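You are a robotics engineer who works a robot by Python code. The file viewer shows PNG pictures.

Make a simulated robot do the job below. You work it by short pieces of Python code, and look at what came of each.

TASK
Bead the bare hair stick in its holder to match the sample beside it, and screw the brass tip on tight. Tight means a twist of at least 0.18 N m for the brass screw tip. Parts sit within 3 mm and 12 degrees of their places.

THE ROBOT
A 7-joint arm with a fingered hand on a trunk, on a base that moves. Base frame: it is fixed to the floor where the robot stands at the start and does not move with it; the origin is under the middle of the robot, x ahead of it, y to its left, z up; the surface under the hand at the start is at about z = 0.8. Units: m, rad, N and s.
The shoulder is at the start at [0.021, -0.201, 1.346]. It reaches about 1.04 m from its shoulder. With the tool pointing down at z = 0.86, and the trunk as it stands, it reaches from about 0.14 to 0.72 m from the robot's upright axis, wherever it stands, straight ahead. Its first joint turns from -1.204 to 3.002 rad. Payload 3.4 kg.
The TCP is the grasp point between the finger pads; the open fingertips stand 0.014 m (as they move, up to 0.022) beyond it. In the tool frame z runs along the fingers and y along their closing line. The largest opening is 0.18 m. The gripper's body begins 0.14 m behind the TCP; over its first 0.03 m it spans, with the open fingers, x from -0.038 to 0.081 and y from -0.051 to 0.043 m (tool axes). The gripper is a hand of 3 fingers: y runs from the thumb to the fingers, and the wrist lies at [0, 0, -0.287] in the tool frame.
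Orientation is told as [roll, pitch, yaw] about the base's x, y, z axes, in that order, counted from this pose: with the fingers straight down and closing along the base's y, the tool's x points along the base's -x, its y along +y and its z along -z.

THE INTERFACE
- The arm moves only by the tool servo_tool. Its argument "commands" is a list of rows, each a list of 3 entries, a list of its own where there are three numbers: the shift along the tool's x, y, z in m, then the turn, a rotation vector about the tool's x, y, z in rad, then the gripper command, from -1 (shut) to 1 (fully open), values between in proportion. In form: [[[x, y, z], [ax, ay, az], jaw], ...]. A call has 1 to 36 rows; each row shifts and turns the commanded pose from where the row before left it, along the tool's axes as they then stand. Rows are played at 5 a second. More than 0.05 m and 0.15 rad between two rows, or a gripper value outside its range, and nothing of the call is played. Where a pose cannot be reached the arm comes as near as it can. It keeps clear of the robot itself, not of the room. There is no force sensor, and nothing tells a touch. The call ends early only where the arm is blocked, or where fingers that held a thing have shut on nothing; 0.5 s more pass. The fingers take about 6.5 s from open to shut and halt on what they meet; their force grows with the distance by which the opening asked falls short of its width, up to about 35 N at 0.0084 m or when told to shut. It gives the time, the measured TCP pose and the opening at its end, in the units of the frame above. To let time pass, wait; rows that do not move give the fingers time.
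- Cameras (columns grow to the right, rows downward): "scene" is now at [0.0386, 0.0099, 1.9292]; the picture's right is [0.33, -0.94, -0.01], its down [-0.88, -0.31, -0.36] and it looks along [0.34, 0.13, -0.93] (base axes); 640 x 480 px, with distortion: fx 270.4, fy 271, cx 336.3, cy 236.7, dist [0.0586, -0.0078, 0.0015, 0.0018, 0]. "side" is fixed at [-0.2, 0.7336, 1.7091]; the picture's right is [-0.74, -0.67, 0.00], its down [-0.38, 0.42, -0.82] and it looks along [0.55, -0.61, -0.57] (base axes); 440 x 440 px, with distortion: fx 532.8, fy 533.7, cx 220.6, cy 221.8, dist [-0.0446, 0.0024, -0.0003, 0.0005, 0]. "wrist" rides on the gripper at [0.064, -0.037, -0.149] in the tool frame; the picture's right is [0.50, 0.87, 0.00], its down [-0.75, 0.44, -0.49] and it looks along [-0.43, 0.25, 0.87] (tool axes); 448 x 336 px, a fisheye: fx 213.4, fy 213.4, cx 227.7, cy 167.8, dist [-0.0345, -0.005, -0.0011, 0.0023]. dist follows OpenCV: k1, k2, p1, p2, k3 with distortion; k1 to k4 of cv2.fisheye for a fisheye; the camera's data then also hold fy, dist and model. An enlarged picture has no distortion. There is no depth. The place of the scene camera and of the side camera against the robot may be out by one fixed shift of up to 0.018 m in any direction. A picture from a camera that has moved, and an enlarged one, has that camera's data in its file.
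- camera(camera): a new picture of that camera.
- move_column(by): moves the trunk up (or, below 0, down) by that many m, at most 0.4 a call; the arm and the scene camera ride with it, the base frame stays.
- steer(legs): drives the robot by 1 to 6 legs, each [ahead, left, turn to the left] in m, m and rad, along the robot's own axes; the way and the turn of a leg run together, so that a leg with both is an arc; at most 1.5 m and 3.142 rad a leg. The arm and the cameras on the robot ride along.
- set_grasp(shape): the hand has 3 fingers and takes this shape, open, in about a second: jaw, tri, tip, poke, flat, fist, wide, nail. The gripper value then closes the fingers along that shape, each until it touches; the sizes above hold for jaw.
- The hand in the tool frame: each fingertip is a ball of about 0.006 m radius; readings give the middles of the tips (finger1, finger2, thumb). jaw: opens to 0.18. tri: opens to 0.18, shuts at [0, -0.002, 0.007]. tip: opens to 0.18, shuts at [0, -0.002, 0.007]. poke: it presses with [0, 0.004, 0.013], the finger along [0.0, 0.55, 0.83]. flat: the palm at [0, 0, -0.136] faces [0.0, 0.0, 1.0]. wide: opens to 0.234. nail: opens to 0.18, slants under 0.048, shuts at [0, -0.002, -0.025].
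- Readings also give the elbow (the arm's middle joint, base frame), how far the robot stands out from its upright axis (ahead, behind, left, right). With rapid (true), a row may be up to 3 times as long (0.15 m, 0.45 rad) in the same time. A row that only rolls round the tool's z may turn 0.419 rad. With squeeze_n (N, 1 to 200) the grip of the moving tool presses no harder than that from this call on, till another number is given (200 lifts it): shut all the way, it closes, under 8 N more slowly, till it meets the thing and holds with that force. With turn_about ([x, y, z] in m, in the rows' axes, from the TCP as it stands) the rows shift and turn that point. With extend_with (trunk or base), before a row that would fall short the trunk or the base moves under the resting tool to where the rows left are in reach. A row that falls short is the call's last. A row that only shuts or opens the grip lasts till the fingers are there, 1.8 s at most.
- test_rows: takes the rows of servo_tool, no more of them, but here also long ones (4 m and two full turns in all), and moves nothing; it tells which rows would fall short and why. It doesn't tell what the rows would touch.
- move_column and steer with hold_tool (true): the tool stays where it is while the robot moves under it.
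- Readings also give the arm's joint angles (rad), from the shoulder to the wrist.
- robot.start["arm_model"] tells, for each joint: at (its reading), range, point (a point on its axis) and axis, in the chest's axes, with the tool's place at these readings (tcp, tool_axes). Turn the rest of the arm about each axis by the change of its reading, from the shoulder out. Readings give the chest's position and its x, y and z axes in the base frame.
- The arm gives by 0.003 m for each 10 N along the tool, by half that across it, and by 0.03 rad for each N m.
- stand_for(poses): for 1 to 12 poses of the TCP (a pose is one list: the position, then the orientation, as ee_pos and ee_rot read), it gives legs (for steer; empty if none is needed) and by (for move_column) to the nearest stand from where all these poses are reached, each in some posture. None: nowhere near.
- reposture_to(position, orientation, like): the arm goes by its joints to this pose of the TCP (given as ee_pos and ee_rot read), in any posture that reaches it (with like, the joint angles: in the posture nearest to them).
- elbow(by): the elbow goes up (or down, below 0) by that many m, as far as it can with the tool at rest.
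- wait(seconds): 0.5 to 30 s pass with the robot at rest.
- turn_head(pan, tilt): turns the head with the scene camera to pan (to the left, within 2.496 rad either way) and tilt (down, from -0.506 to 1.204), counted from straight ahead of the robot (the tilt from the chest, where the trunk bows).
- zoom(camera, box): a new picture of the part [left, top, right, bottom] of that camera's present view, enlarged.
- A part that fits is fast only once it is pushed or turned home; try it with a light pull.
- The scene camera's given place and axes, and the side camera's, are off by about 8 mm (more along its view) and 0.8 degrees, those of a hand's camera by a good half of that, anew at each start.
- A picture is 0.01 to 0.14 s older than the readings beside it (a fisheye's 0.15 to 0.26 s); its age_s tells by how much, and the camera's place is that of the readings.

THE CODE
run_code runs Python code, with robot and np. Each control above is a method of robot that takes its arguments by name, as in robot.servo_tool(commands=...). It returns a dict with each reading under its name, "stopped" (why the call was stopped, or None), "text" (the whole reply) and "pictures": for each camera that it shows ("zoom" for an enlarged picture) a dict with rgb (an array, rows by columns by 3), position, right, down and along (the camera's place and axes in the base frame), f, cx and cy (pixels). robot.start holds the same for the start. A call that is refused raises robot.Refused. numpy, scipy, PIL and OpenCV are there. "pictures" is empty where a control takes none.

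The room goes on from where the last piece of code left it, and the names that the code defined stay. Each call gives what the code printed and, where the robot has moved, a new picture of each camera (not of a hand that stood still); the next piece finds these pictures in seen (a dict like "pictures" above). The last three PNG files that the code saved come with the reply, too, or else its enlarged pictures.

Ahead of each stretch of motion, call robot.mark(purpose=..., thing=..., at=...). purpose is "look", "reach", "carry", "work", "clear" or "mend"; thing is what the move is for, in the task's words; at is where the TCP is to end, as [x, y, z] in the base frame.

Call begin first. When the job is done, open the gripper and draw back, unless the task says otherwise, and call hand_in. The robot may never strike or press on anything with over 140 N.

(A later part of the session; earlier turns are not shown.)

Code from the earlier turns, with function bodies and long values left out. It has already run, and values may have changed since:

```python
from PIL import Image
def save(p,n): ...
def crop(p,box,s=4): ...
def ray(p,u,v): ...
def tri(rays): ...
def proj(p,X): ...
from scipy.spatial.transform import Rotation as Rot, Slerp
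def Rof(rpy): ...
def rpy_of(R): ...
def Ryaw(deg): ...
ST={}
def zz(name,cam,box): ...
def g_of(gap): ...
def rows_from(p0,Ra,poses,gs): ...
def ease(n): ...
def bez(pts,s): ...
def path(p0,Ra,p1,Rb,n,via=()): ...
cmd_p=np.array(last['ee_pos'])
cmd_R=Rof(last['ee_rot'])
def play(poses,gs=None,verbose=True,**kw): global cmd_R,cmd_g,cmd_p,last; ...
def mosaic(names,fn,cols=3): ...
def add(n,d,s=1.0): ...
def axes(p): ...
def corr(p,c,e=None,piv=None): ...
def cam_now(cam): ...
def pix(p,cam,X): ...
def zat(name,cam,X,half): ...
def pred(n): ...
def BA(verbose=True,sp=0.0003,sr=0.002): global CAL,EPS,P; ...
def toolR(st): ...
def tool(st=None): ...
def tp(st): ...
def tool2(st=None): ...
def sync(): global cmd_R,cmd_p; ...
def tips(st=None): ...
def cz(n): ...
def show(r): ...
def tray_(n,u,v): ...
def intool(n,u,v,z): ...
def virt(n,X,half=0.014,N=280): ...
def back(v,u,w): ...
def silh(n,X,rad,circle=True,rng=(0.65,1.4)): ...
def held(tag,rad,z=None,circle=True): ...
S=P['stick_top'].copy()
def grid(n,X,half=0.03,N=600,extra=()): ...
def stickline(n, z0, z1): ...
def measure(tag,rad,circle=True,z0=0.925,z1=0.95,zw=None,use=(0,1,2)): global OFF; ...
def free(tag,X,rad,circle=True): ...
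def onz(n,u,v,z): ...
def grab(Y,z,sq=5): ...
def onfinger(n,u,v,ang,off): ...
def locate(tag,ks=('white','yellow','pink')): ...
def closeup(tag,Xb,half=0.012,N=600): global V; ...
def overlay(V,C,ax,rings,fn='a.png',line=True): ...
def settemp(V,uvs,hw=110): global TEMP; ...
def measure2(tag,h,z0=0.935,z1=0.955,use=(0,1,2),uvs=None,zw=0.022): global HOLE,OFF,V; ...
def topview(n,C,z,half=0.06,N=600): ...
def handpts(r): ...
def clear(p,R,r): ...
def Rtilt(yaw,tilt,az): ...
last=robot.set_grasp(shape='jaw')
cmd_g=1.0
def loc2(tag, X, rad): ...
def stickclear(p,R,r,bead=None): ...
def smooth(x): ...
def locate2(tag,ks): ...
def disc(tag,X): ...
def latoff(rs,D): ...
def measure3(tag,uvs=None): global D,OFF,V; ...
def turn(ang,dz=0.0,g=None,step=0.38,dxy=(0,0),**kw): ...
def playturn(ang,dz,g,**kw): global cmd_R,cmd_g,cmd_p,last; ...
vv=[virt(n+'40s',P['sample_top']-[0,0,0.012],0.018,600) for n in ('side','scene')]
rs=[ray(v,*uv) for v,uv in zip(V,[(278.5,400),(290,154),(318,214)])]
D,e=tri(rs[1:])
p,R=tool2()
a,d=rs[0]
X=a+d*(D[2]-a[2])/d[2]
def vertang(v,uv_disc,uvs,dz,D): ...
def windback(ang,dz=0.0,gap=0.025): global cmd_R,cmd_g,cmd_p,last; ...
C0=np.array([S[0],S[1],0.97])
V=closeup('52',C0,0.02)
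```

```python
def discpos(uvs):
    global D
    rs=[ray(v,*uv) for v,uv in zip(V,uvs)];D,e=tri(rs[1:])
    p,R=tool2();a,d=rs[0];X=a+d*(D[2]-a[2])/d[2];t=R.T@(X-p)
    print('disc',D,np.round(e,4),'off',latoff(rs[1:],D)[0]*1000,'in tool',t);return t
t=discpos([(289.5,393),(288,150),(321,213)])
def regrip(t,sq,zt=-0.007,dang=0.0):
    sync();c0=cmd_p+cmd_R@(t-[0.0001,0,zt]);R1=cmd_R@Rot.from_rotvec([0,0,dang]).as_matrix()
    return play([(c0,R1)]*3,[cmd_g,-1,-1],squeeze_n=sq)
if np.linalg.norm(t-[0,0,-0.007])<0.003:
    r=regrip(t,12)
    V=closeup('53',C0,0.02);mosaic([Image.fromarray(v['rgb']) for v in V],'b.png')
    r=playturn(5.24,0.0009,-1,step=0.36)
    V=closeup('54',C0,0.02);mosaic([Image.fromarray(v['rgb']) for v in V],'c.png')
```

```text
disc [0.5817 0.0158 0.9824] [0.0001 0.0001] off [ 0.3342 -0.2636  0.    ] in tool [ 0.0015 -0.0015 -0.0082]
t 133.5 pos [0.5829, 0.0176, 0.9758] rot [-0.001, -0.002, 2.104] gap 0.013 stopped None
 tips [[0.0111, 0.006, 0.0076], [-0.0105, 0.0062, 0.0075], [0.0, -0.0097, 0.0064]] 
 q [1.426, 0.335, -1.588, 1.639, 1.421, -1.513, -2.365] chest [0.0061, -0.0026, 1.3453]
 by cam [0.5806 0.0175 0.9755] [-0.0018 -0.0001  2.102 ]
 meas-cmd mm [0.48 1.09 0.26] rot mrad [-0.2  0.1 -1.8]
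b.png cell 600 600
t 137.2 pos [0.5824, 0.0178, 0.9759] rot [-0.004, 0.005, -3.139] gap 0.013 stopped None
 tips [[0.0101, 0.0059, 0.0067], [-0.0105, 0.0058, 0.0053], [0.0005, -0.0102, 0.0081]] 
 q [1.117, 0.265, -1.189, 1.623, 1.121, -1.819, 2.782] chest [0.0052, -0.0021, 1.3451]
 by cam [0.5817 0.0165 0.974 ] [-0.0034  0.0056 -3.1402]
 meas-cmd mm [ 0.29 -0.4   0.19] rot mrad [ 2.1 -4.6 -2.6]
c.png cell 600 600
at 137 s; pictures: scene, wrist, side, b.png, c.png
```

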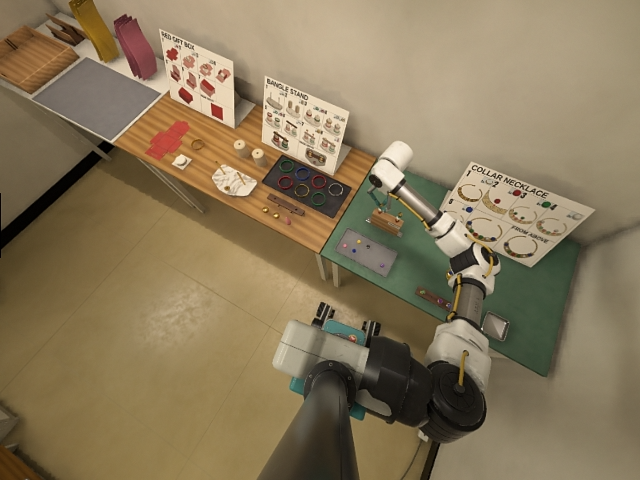

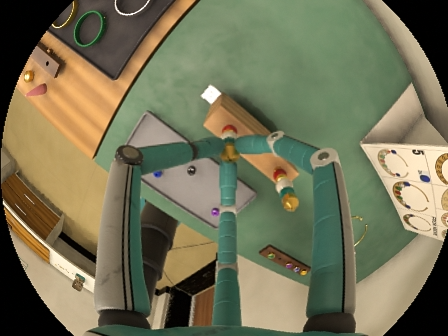

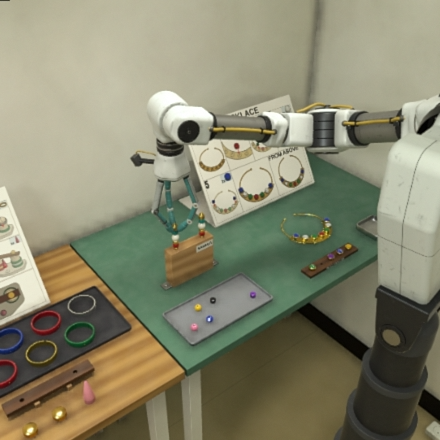

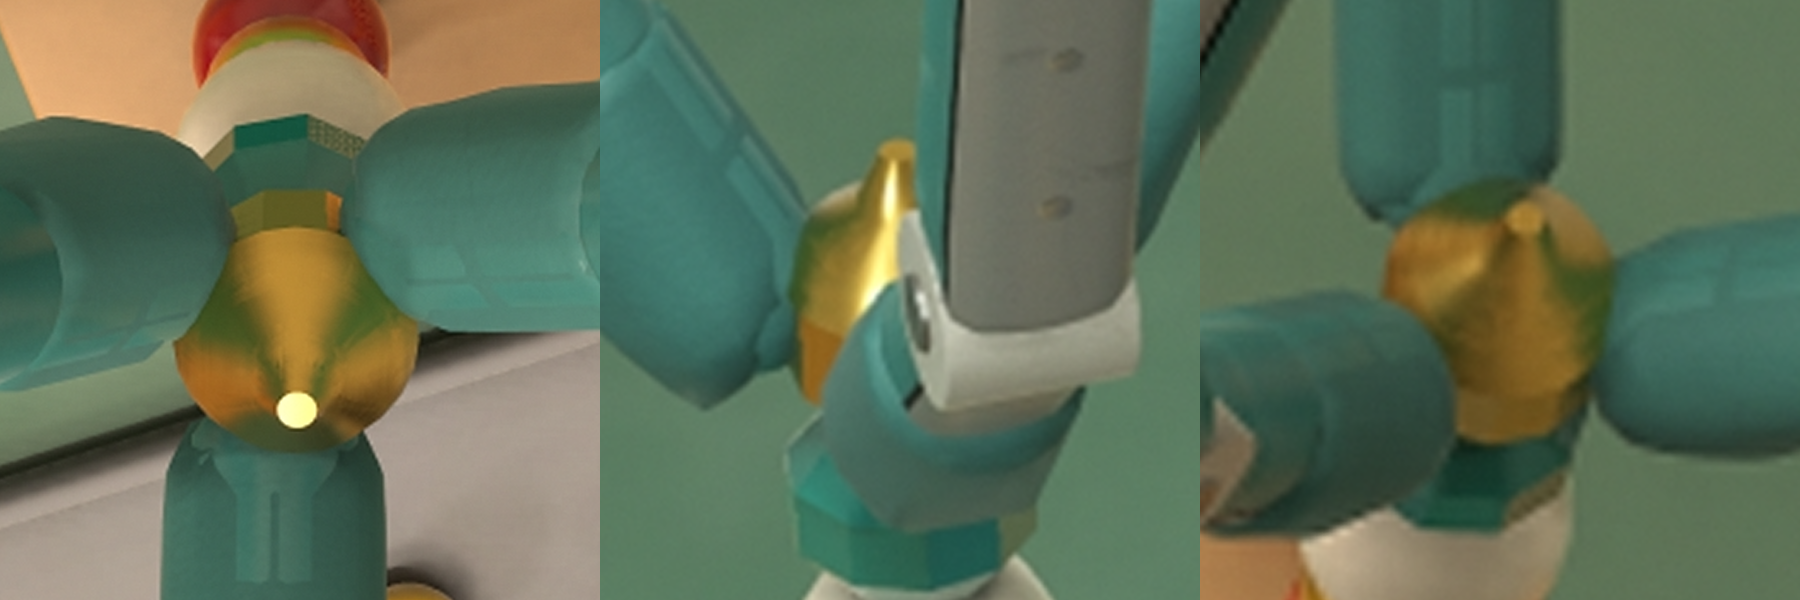

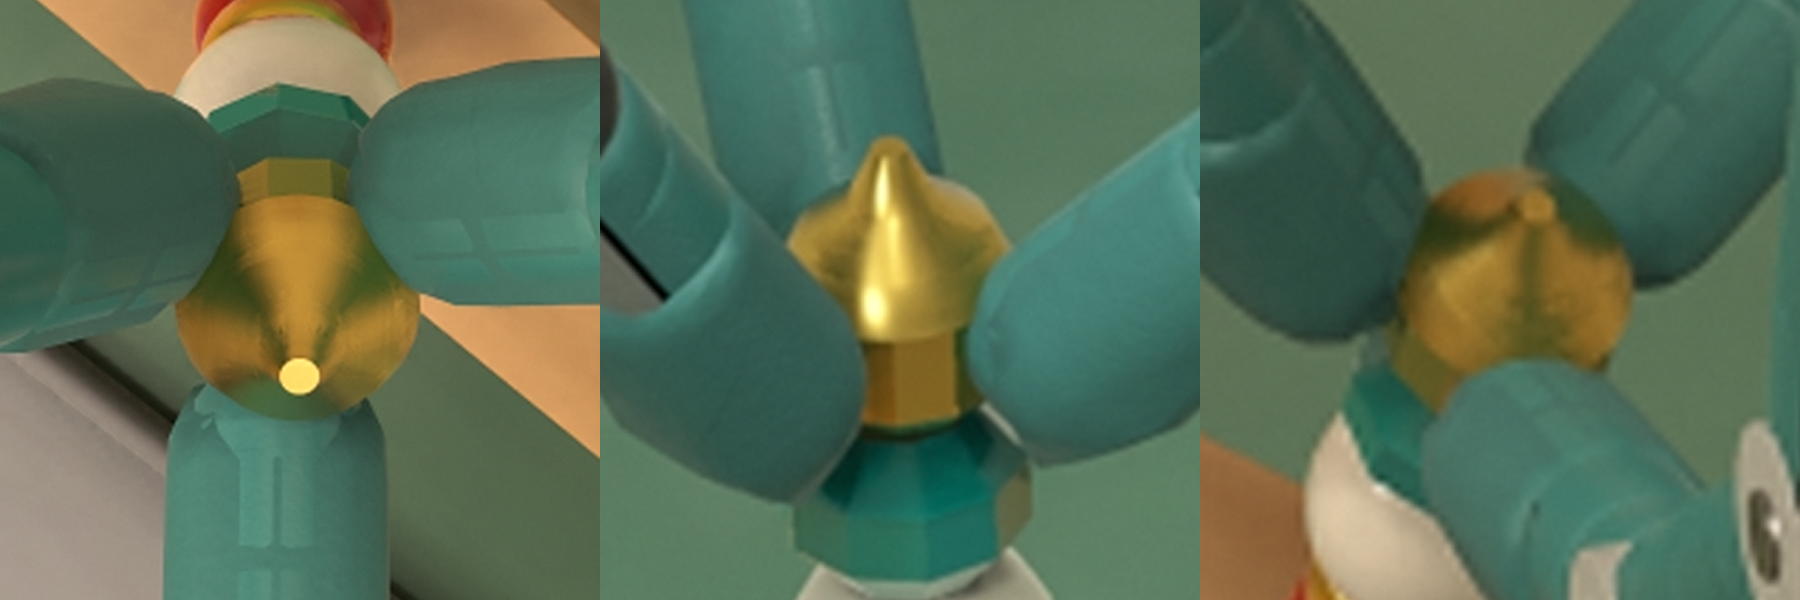

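```python
t=discpos([(299.5,376),(289,146),(335,208)])
zat('side54b','side',C0-[0,0,0.028],25)
mosaic([Image.fromarray(virt(n,C0-[0,0,0.028],0.04,800)['rgb']) for n in ['side41s','side54b']],'a.png')
mosaic([Image.fromarray(virt(n,C0-[0,0,0.005],0.016,640)['rgb']) for n in ['side50','side51','side54']],'b.png')
```

```text
disc [0.5825 0.015  0.982 ] [0. 0.] off [ 1.0578 -1.0278  0.    ] in tool [-0.      0.0015 -0.007 ]
a.png cell 800 800
b.png cell 640 640
at 137 s; pictures: a.png, b.png
```

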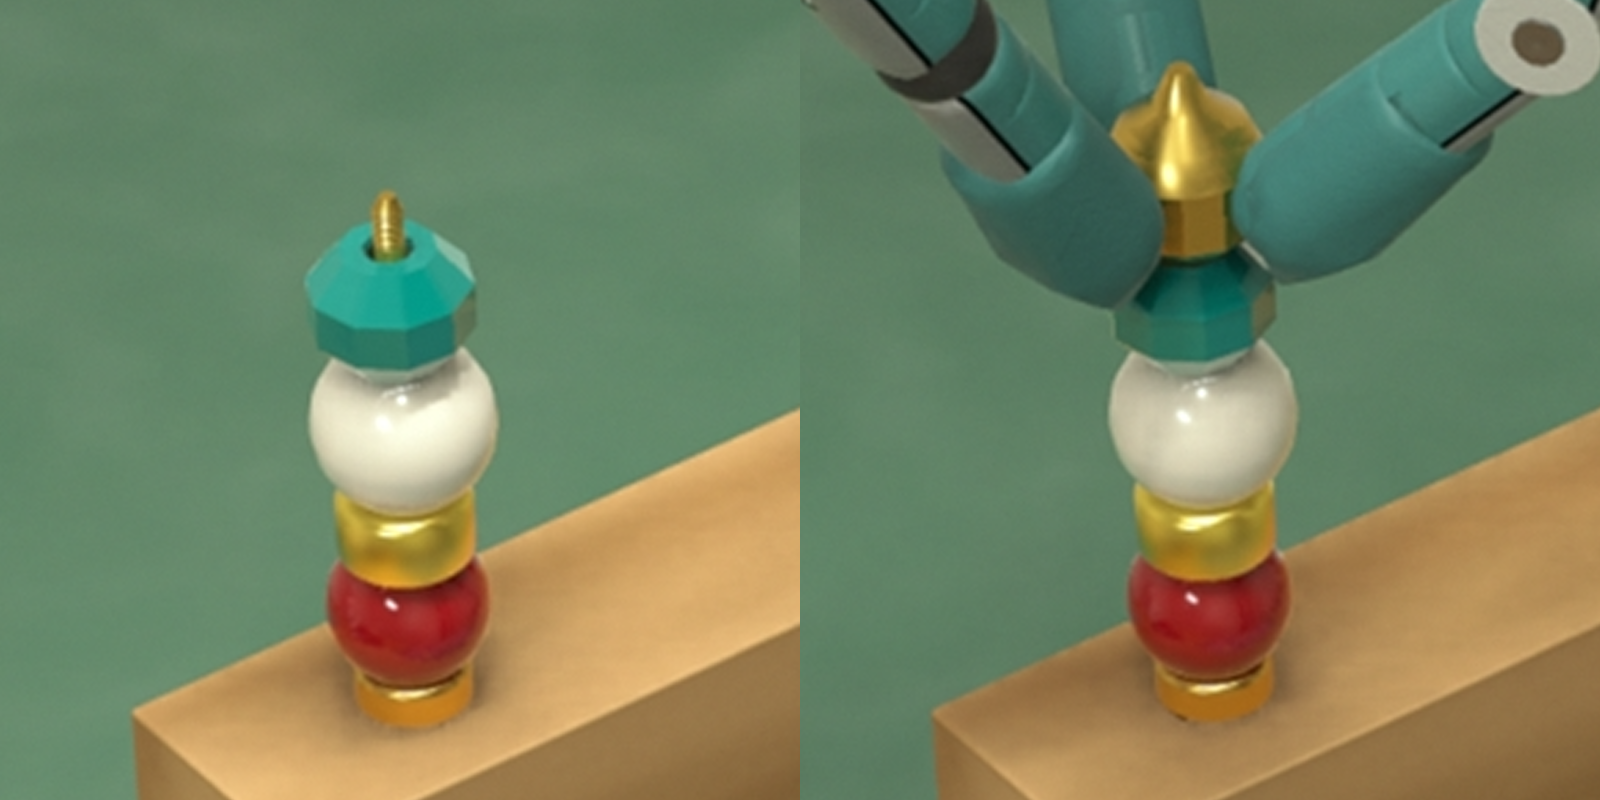

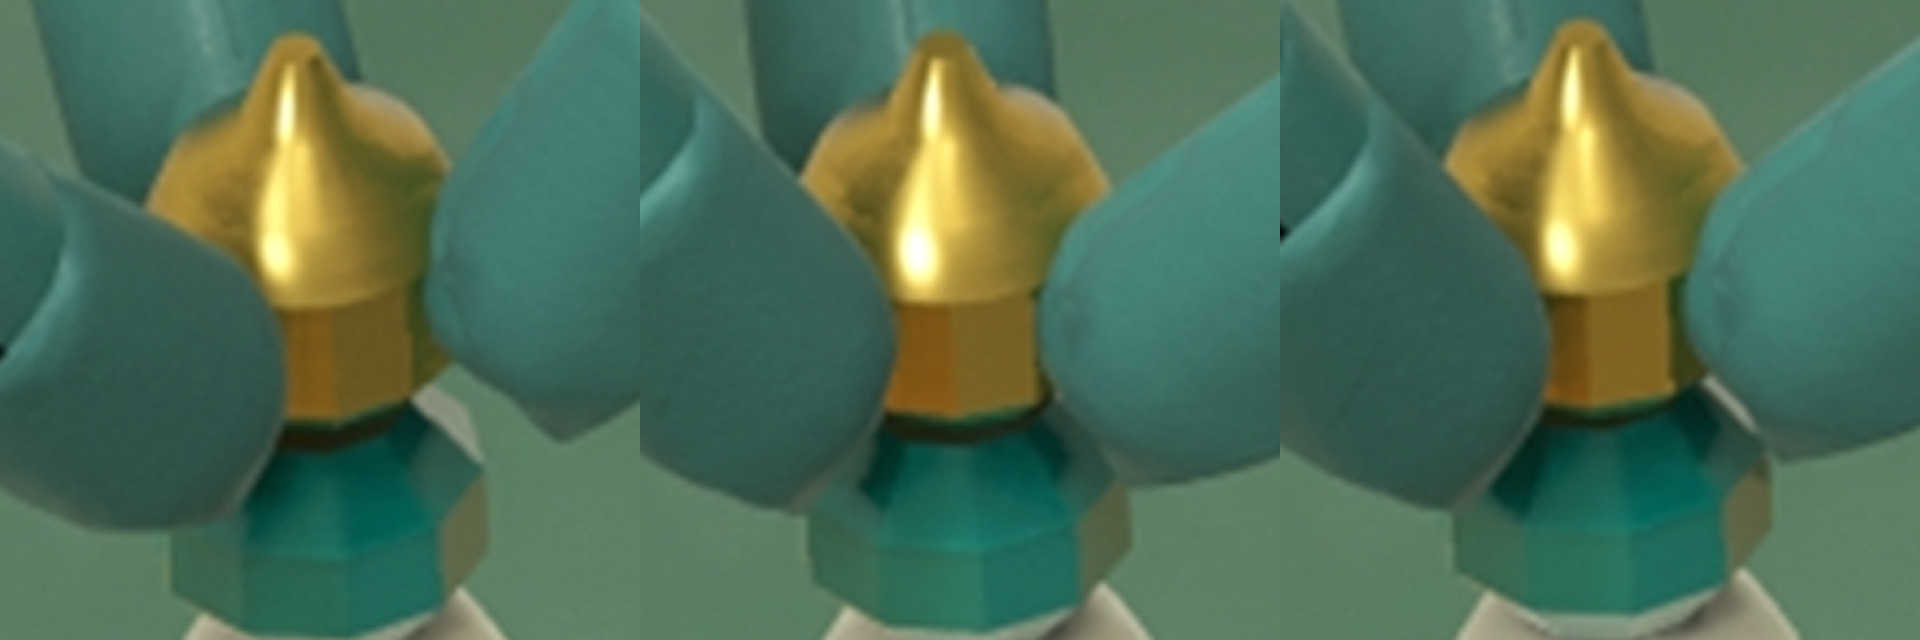

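```python
r=windback(np.radians(320),0.0)
V=closeup('55',C0,0.02);mosaic([Image.fromarray(v['rgb']) for v in V],'c.png');print([l for l in r['text'].split('\n') if 'allow' in l])
```

```text
t 141.9 pos [0.582, 0.0179, 0.976] rot [-0.004, 0.001, 2.449] gap 0.0263 stopped None
 tips [[0.0162, 0.0094, 0.0065], [-0.0161, 0.0084, 0.0071], [-0.0003, -0.0187, 0.008]] 
 q [1.442, 0.337, -1.609, 1.642, 1.433, -1.496, -2.705] chest [0.006, -0.0031, 1.3442]
 by cam [0.5819 0.0163 0.9739] [-0.0061 -0.0003  2.4483]
 meas-cmd mm [-0.11 -0.05 -0.01] rot mrad [-0.1  1.8  3.2]
c.png cell 600 600
["joints allow a turn about the tool's z of: [5.934, -0.175]"]
at 142 s; pictures: scene, wrist, side, c.png
```

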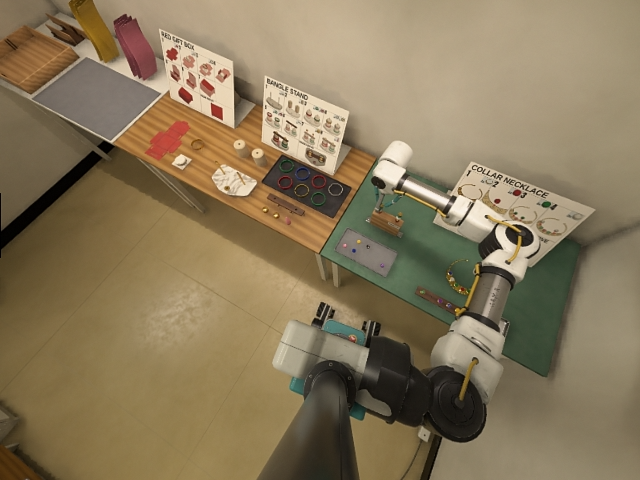

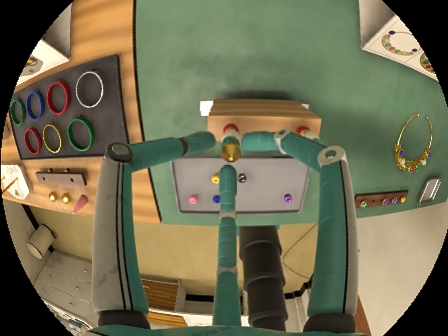

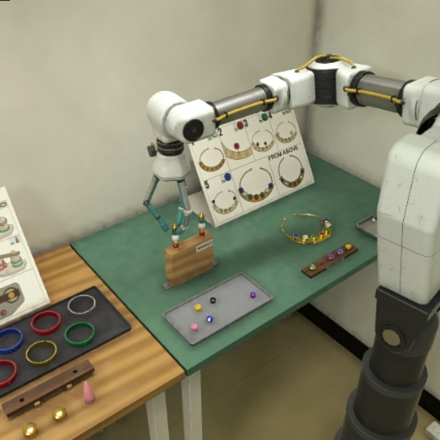

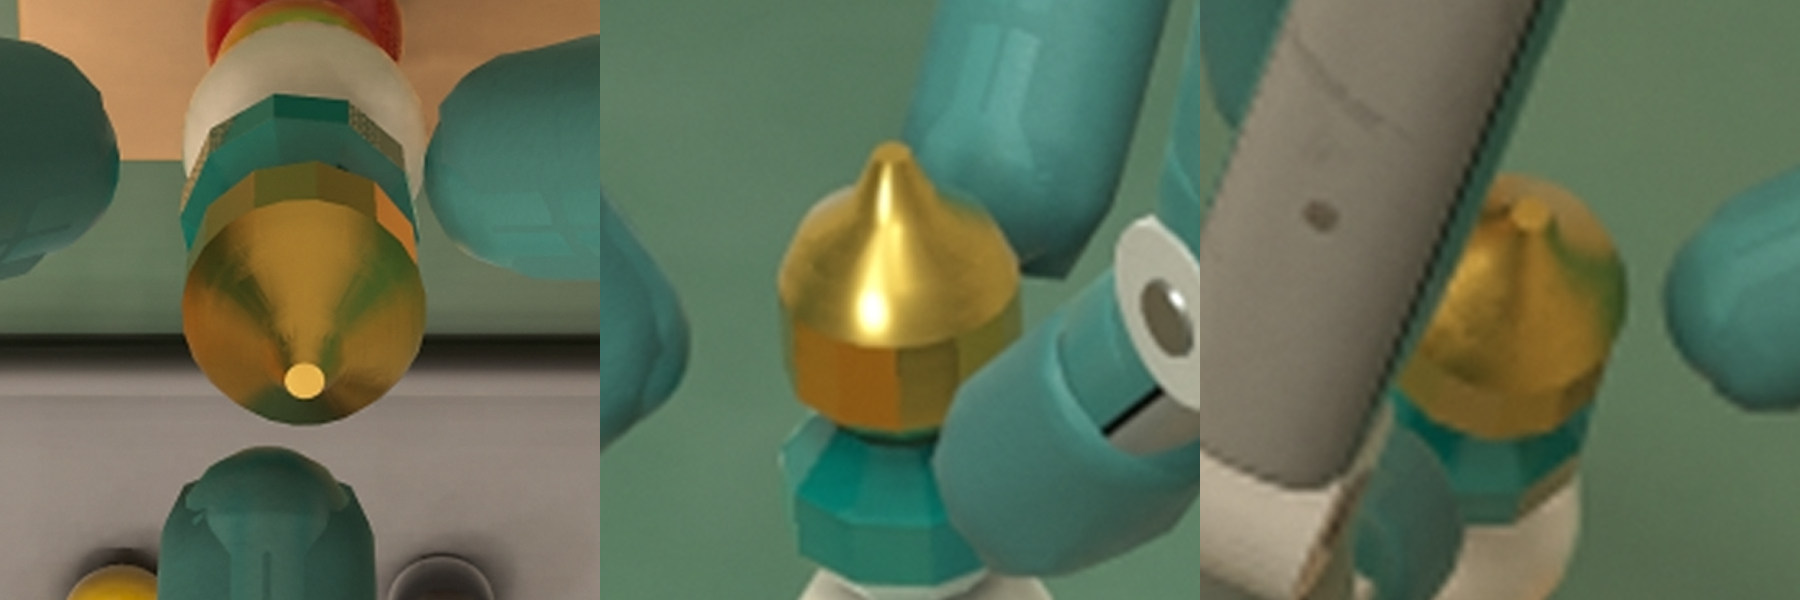

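```python
t=discpos([(305,381),(290,151),(328,215)])
print(vertang(V[0],(305,381),[(253,170),(316,162)],0.0172,D))
if np.linalg.norm(t-[0,0,-0.007])<0.004:
    tt=t.copy();tt[:2]*=0.8
    r=regrip(tt,15,dang=-0.12)
    V=closeup('56',C0,0.02);mosaic([Image.fromarray(v['rgb']) for v in V],'b.png')
    r=playturn(np.radians(318),0.0005,-1,step=0.36)
    V=closeup('57',C0,0.02);mosaic([Image.fromarray(v['rgb']) for v in V],'c.png')
```

```text
disc [0.582  0.0153 0.9819] [0.0001 0.0001] off [ 0.6677 -0.7393  0.    ] in tool [ 0.001   0.0017 -0.007 ]
[16.6 15.4]
t 143.4 pos [0.5819, 0.0176, 0.9748] rot [0.0, 0.002, 2.57] gap 0.015 stopped None
 tips [[0.0099, 0.0064, 0.0059], [-0.0084, 0.0053, 0.0061], [-0.0003, -0.0116, 0.0057]] 
 q [1.443, 0.335, -1.613, 1.642, 1.435, -1.497, -2.826] chest [0.0062, -0.0028, 1.3441]
 by cam [0.5797 0.0164 0.9736] [-0.0004  0.0019  2.5705]
 meas-cmd mm [-0.8   1.36 -0.75] rot mrad [-4.5  1.8  1.6]
b.png cell 600 600
t 147.4 pos [0.5807, 0.016, 0.9749] rot [0.002, 0.002, -2.982] gap 0.0146 stopped None
 tips [[0.0116, 0.0062, 0.0063], [-0.0084, 0.0053, 0.0061], [-0.0003, -0.0116, 0.0057]] 
 q [1.143, 0.279, -1.225, 1.627, 1.152, -1.796, 2.639] chest [0.0059, -0.003, 1.3457]
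 by cam [0.5808 0.0136 0.9734] [ 0.0042  0.0001 -2.9841]
 meas-cmd mm [-0.04 -2.21  0.49] rot mrad [-2.   0.2 -3.1]
c.png cell 600 600
at 147 s; pictures: scene, wrist, side, b.png, c.png
```

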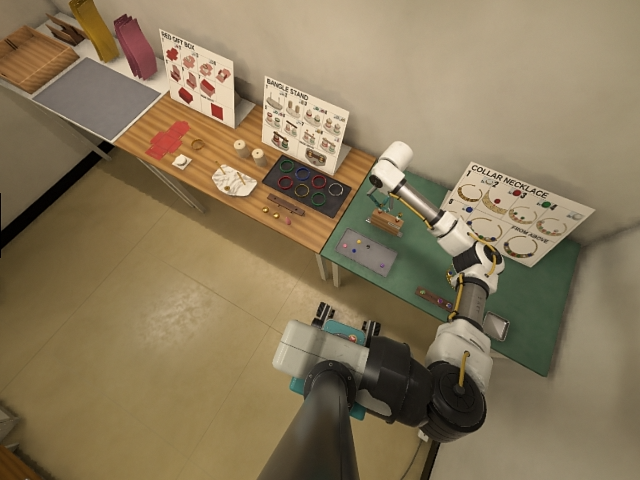

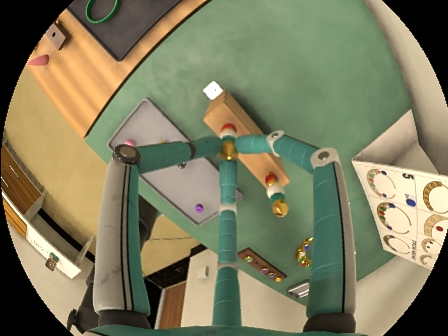

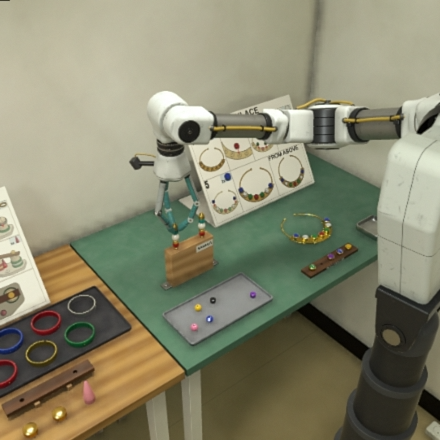

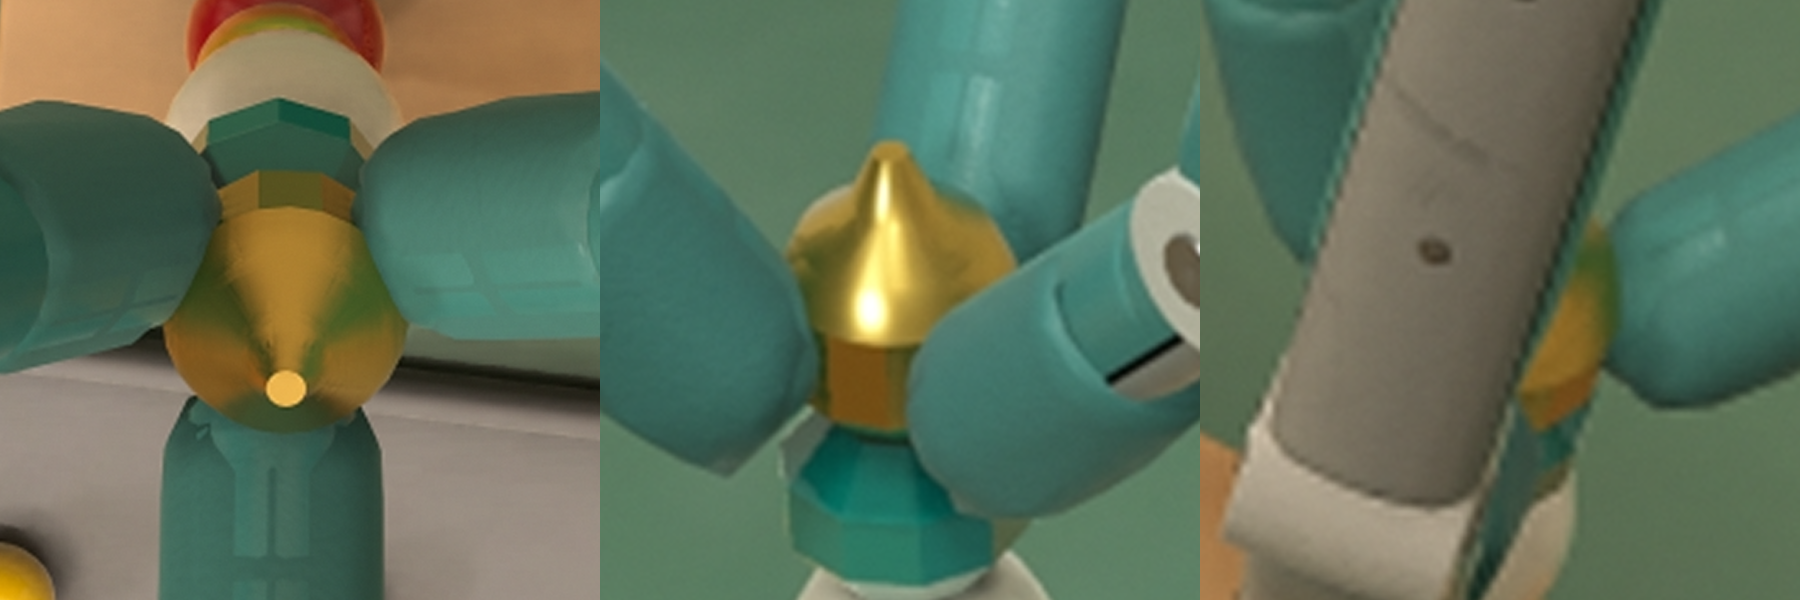

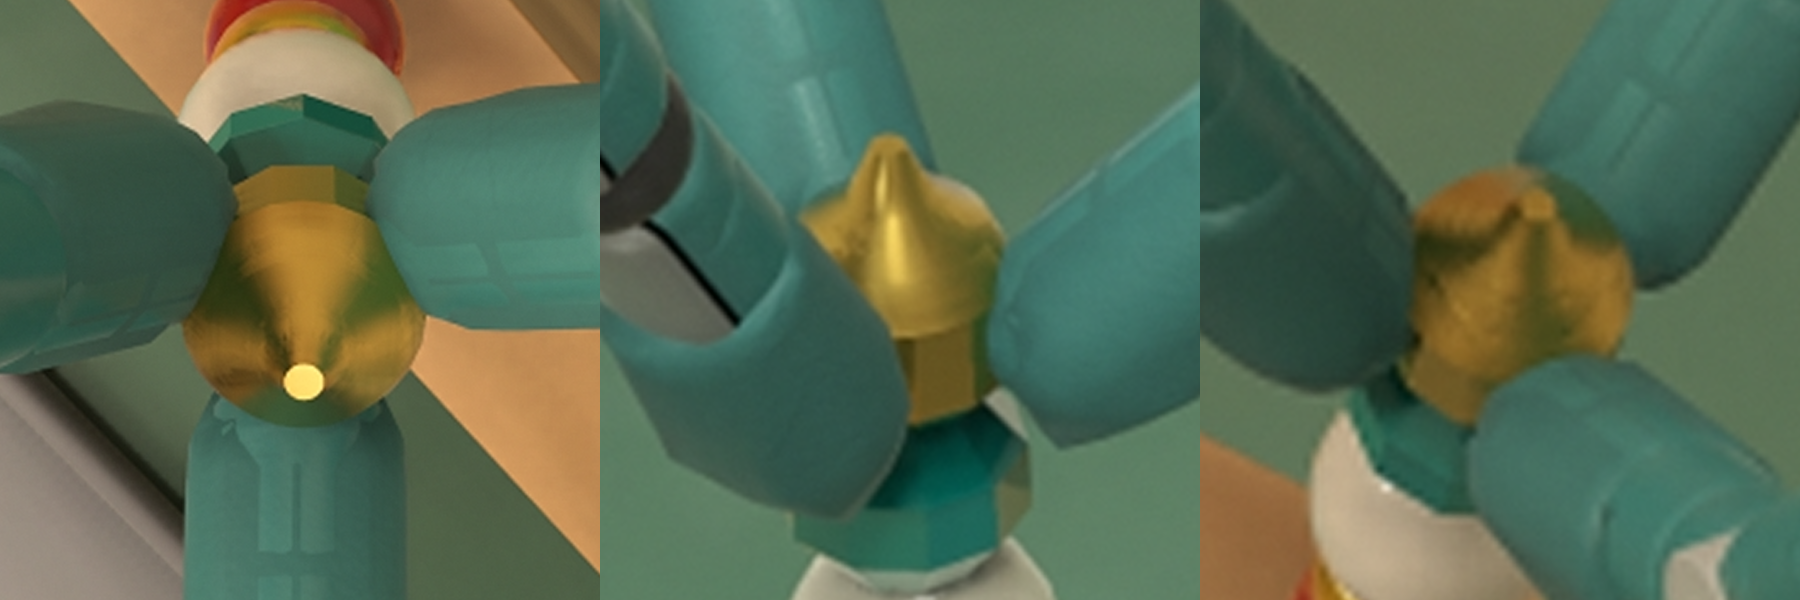

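```python
t=discpos([(304,382),(288,143),(338,207)])
print(vertang(V[0],(304,382),[(272,166),(333,166)],0.0172,D))
zat('side57b','side',C0-[0,0,0.028],25)
mosaic([Image.fromarray(virt(n,C0-[0,0,0.028],0.04,800)['rgb'][:,200:600]) for n in ['side41s','side54b','side57b']]+[Image.fromarray(virt('side_sample',np.array([0.5687,-0.0636,0.942]),0.04,800)['rgb'][:,200:600])],'a.png',4)
```

```text
disc [0.5827 0.0149 0.982 ] [0. 0.] off [ 1.3208 -1.1913  0.    ] in tool [ 0.0011 -0.0002 -0.0078]
[24.9 25.3]
a.png cell 400 800
at 147 s; pictures: a.png
```

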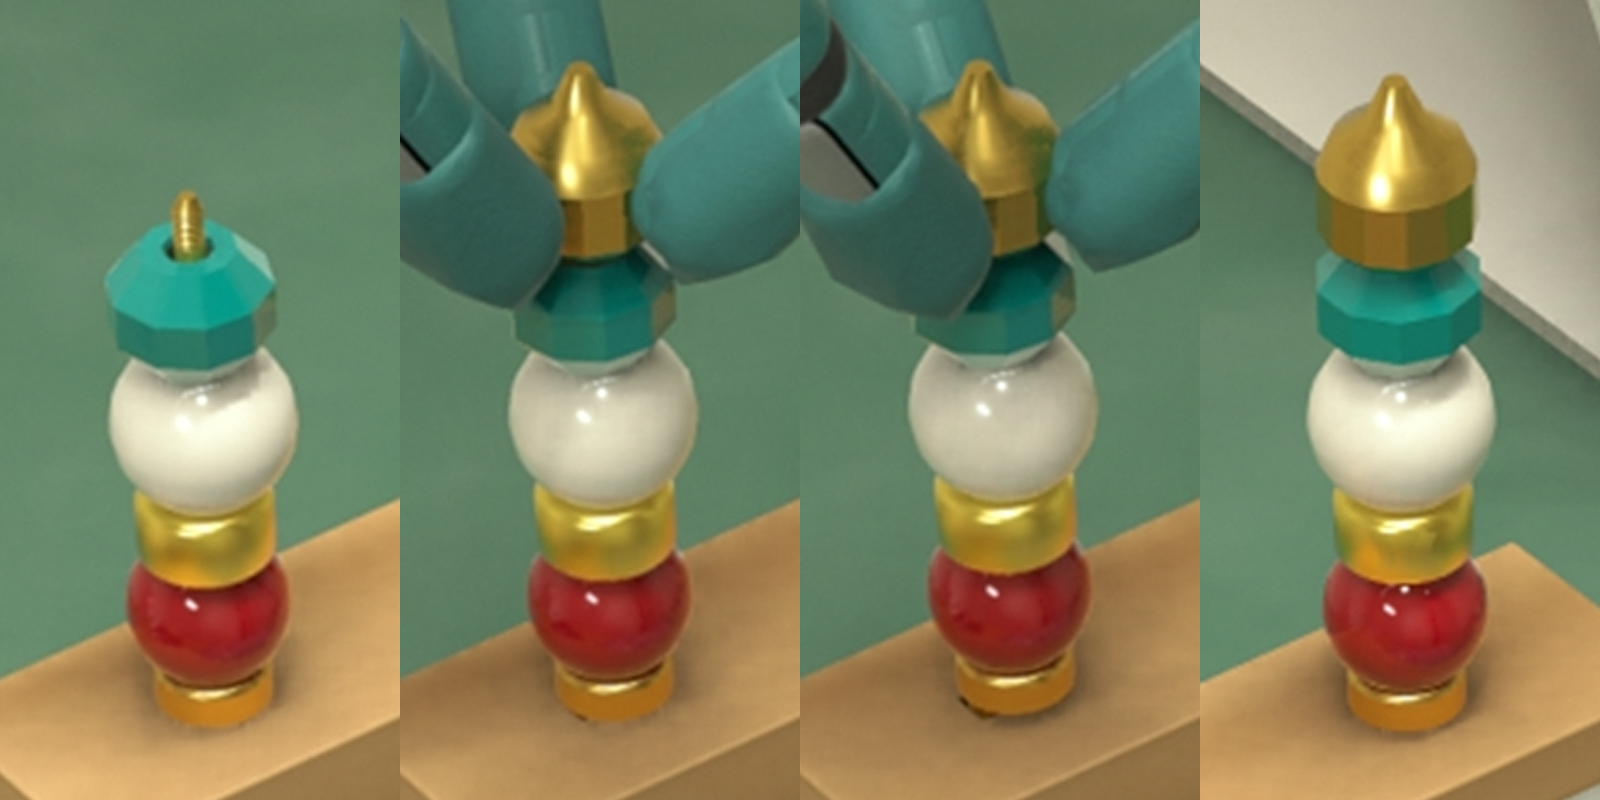

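```python
sync();r=play([(cmd_p+[-0.0006,0.0006,-0.0006],cmd_R)],verbose=False)
r=windback(np.radians(303),0.0)
V=closeup('58',C0,0.02);mosaic([Image.fromarray(v['rgb']) for v in V],'c.png');print([l for l in r['text'].split('\n') if 'allow' in l])
zat('side58b','side',C0-[0,0,0.028],25)
mosaic([Image.fromarray(virt(n,C0-[0,0,0.028],0.04,800)['rgb'][:,200:600]) for n in ['side41s','side57b','side58b']],'a.png',4)
```

```text
t 152.2 pos [0.5818, 0.0153, 0.9754] rot [-0.003, 0.004, 2.311] gap 0.0236 stopped None
 tips [[0.0162, 0.0101, 0.0066], [-0.0168, 0.0087, 0.008], [-0.0004, -0.0192, 0.0067]] 
 q [1.445, 0.339, -1.613, 1.646, 1.435, -1.496, -2.566] chest [0.0057, -0.0034, 1.3443]
 by cam [0.5797 0.0154 0.9744] [-0.0022  0.001   2.3116]
 meas-cmd mm [-0.22  0.37  0.84] rot mrad [ 3.3 -2.4  3.2]
c.png cell 600 600
["joints allow a turn about the tool's z of: [5.76, -0.349]"]
a.png cell 400 800
at 152 s; pictures: scene, wrist, side, c.png, a.png
```

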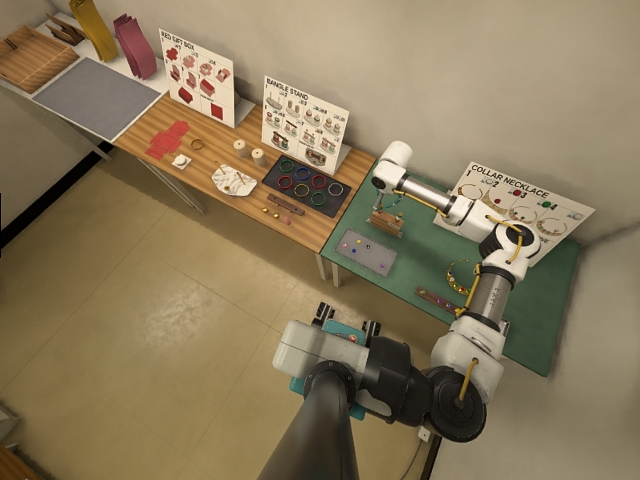

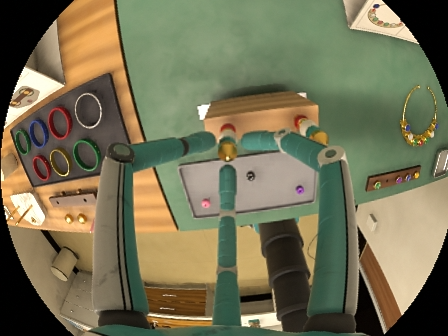

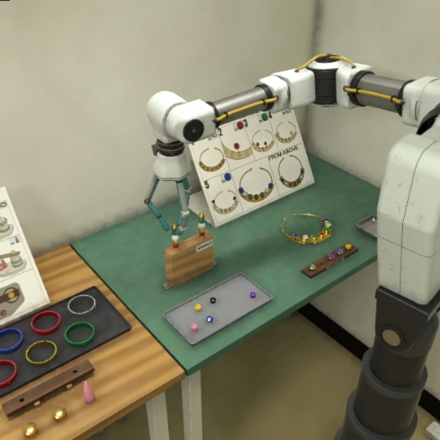

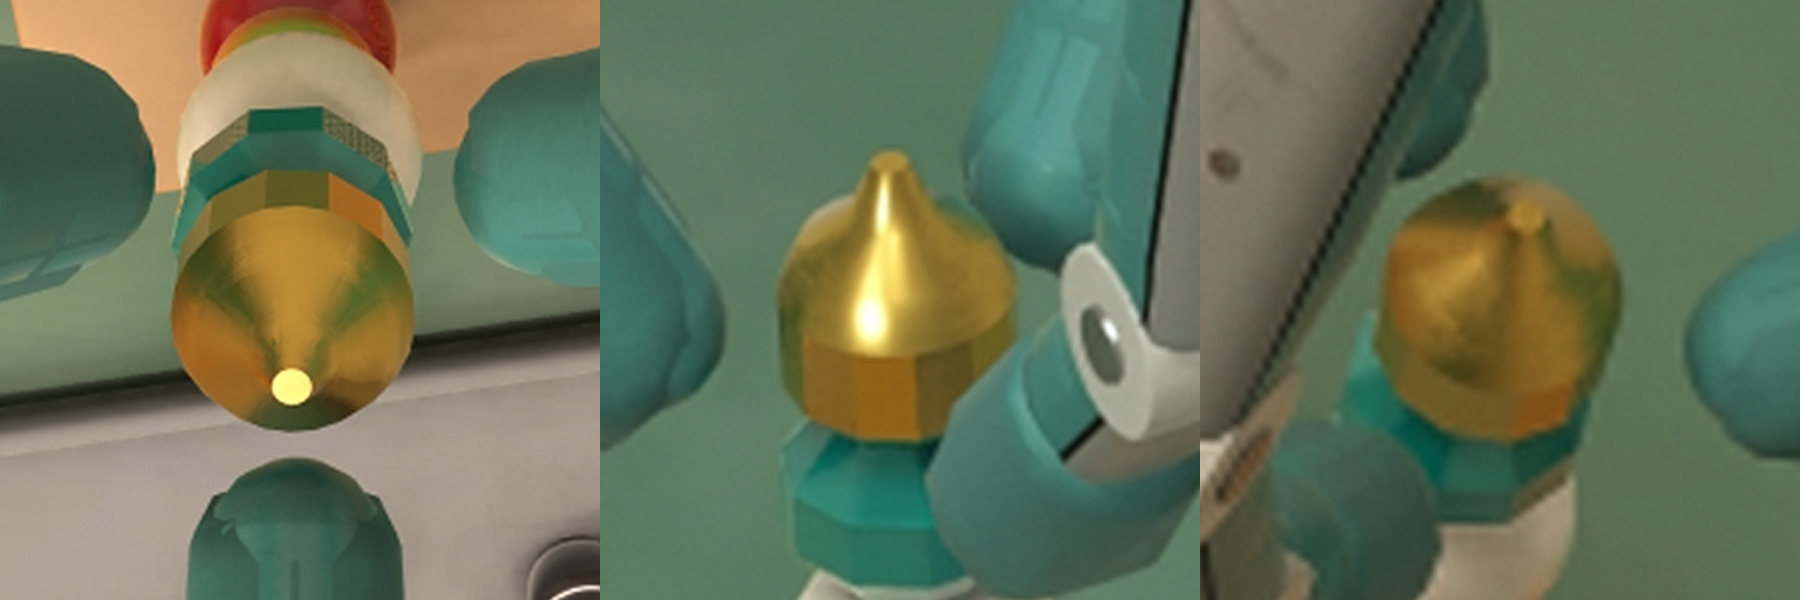

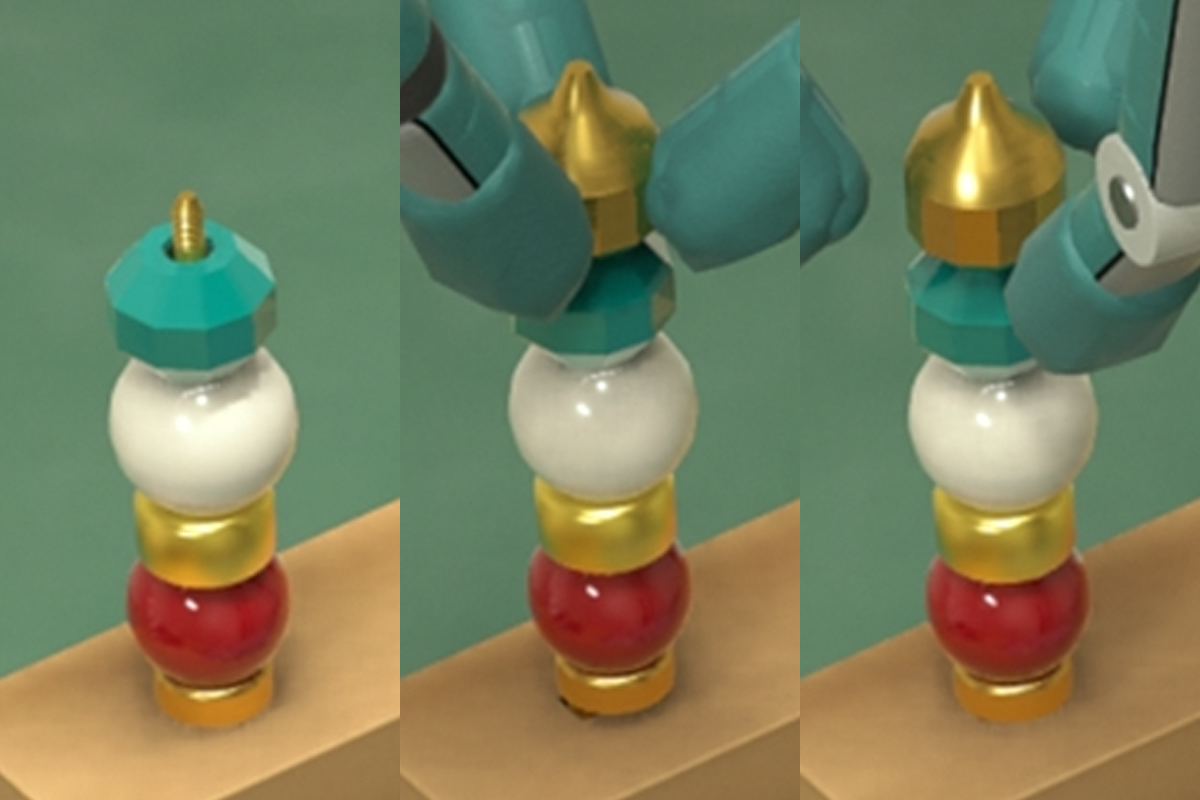

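```python
t=discpos([(291.5,386.5),(288.5,160),(325,216)])
print(vertang(V[0],(291.5,386.5),[(266,170),(329,172)],0.0172,D))
def wv(tag,half=0.02):
    p,R=tool2();X=p+R@np.array([0,0,0.007]);zat('w'+tag,'wrist',X,30);return virt('w'+tag,X,half,600)
if np.linalg.norm(t-[0,0,-0.007])<0.004:
    tt=t.copy();tt[:2]*=0.8
    r=regrip(tt,15,zt=-0.0075)
    W59=wv('59')
    r=playturn(np.radians(165),0.0005,-1,step=0.3)
    W60=wv('60')
    V=closeup('60c',C0,0.02);mosaic([Image.fromarray(v['rgb']) for v in V],'c.png');mosaic([Image.fromarray(v['rgb']) for v in (W59,W60)],'b.png')
```

```text
disc [0.5821 0.0155 0.9813] [0. 0.] off [ 0.6718 -0.5647  0.    ] in tool [-0.0004 -0.0007 -0.0064]
[26.3 25.4]
t 153.6 pos [0.5816, 0.0165, 0.9735] rot [-0.002, 0.001, 2.306] gap 0.013 stopped None
 tips [[0.0099, 0.0057, 0.007], [-0.0094, 0.0067, 0.0073], [0.0002, -0.0099, 0.0061]] 
 q [1.443, 0.335, -1.613, 1.642, 1.433, -1.496, -2.564] chest [0.0058, -0.0034, 1.3443]
 by cam [0.5813 0.0154 0.9728] [-0.0008  0.0025  2.3084]
 meas-cmd mm [ 0.51 -0.14 -0.61] rot mrad [-0.3  1.4 -4.1]
t 156.3 pos [0.5815, 0.017, 0.9725] rot [0.002, 0.002, -0.577] gap 0.0124 stopped None
 tips [[0.0094, 0.0075, 0.007], [-0.0093, 0.0055, 0.0068], [0.001, -0.0111, 0.0058]] 
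 q [1.304, 0.323, -1.442, 1.63, 1.312, -1.628, 0.291] chest [0.0059, -0.003, 1.3466]
 by cam [0.582  0.0159 0.972 ] [ 0.0007 -0.0008 -0.5781]
 meas-cmd mm [ 0.3   0.52 -0.41] rot mrad [ 1.8  2.  -4.9]
c.png cell 600 600
b.png cell 600 600
at 156 s; pictures: scene, wrist, side, c.png, b.png
```

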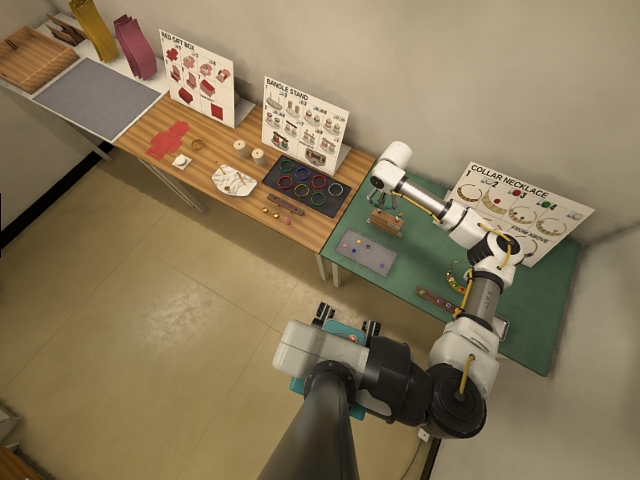

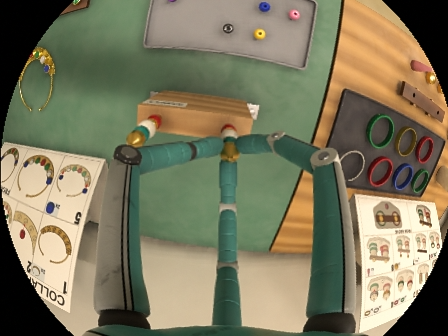

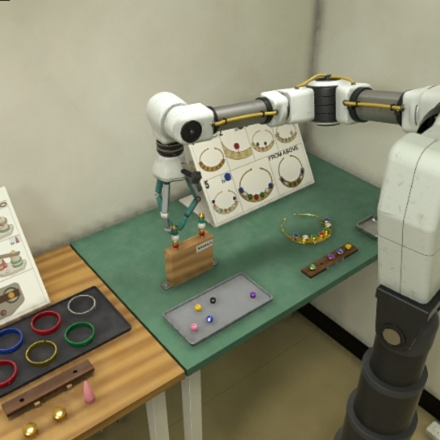

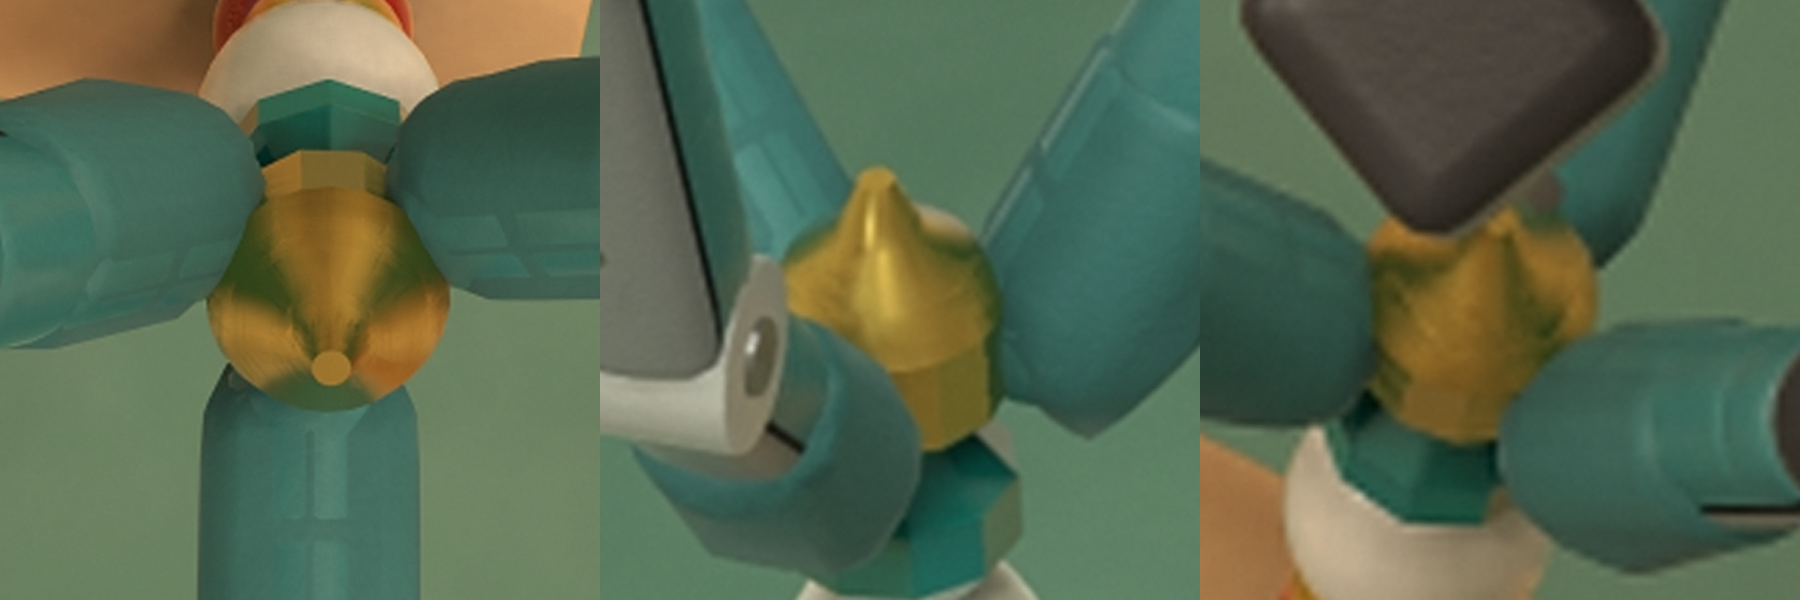

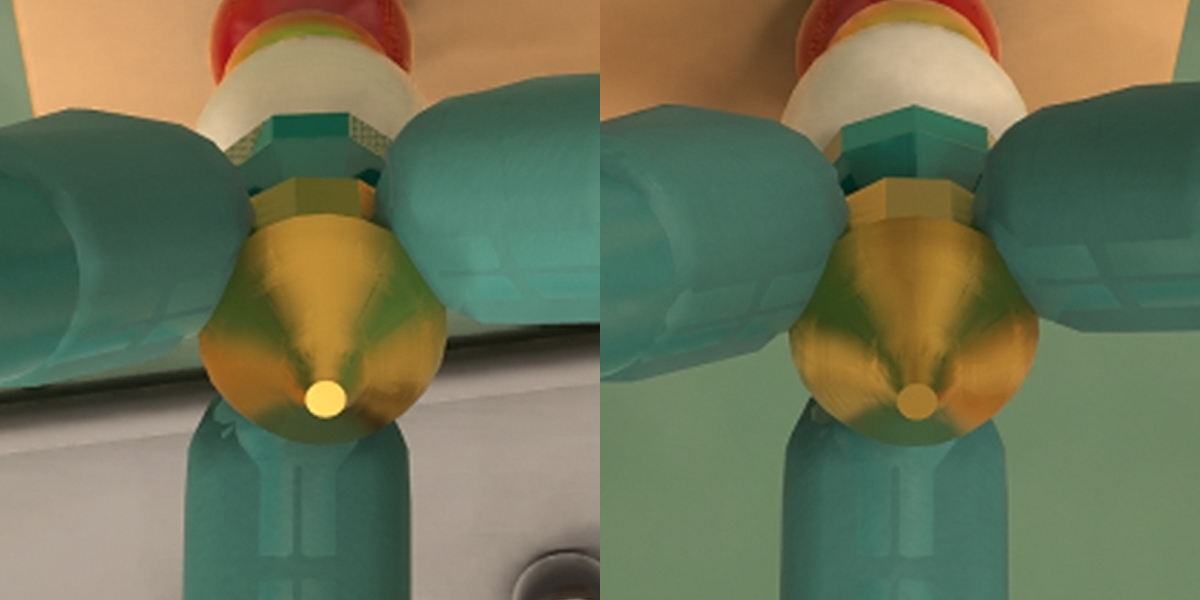

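```python
r=playturn(np.radians(140),0.0001,-1,step=0.3)
W61=wv('61')
V=closeup('61c',C0,0.02);mosaic([Image.fromarray(v['rgb']) for v in V],'c.png');mosaic([Image.fromarray(v['rgb']) for v in (W59,W60,W61)],'b.png')
```

```text
t 158.7 pos [0.5817, 0.0164, 0.9717] rot [0.004, -0.001, -3.016] gap 0.013 stopped None
 tips [[0.01, 0.006, 0.0069], [-0.0093, 0.0067, 0.0074], [0.001, -0.0111, 0.0058]] 
 q [1.136, 0.271, -1.218, 1.62, 1.143, -1.801, 2.669] chest [0.0056, -0.0036, 1.3441]
 by cam [0.5805 0.0161 0.9716] [ 0.0038  0.0001 -3.0166]
 meas-cmd mm [-0.64 -0.2  -0.47] rot mrad [-5.4  0.2  4.7]
c.png cell 600 600
b.png cell 600 600
at 159 s; pictures: scene, wrist, side, c.png, b.png
```

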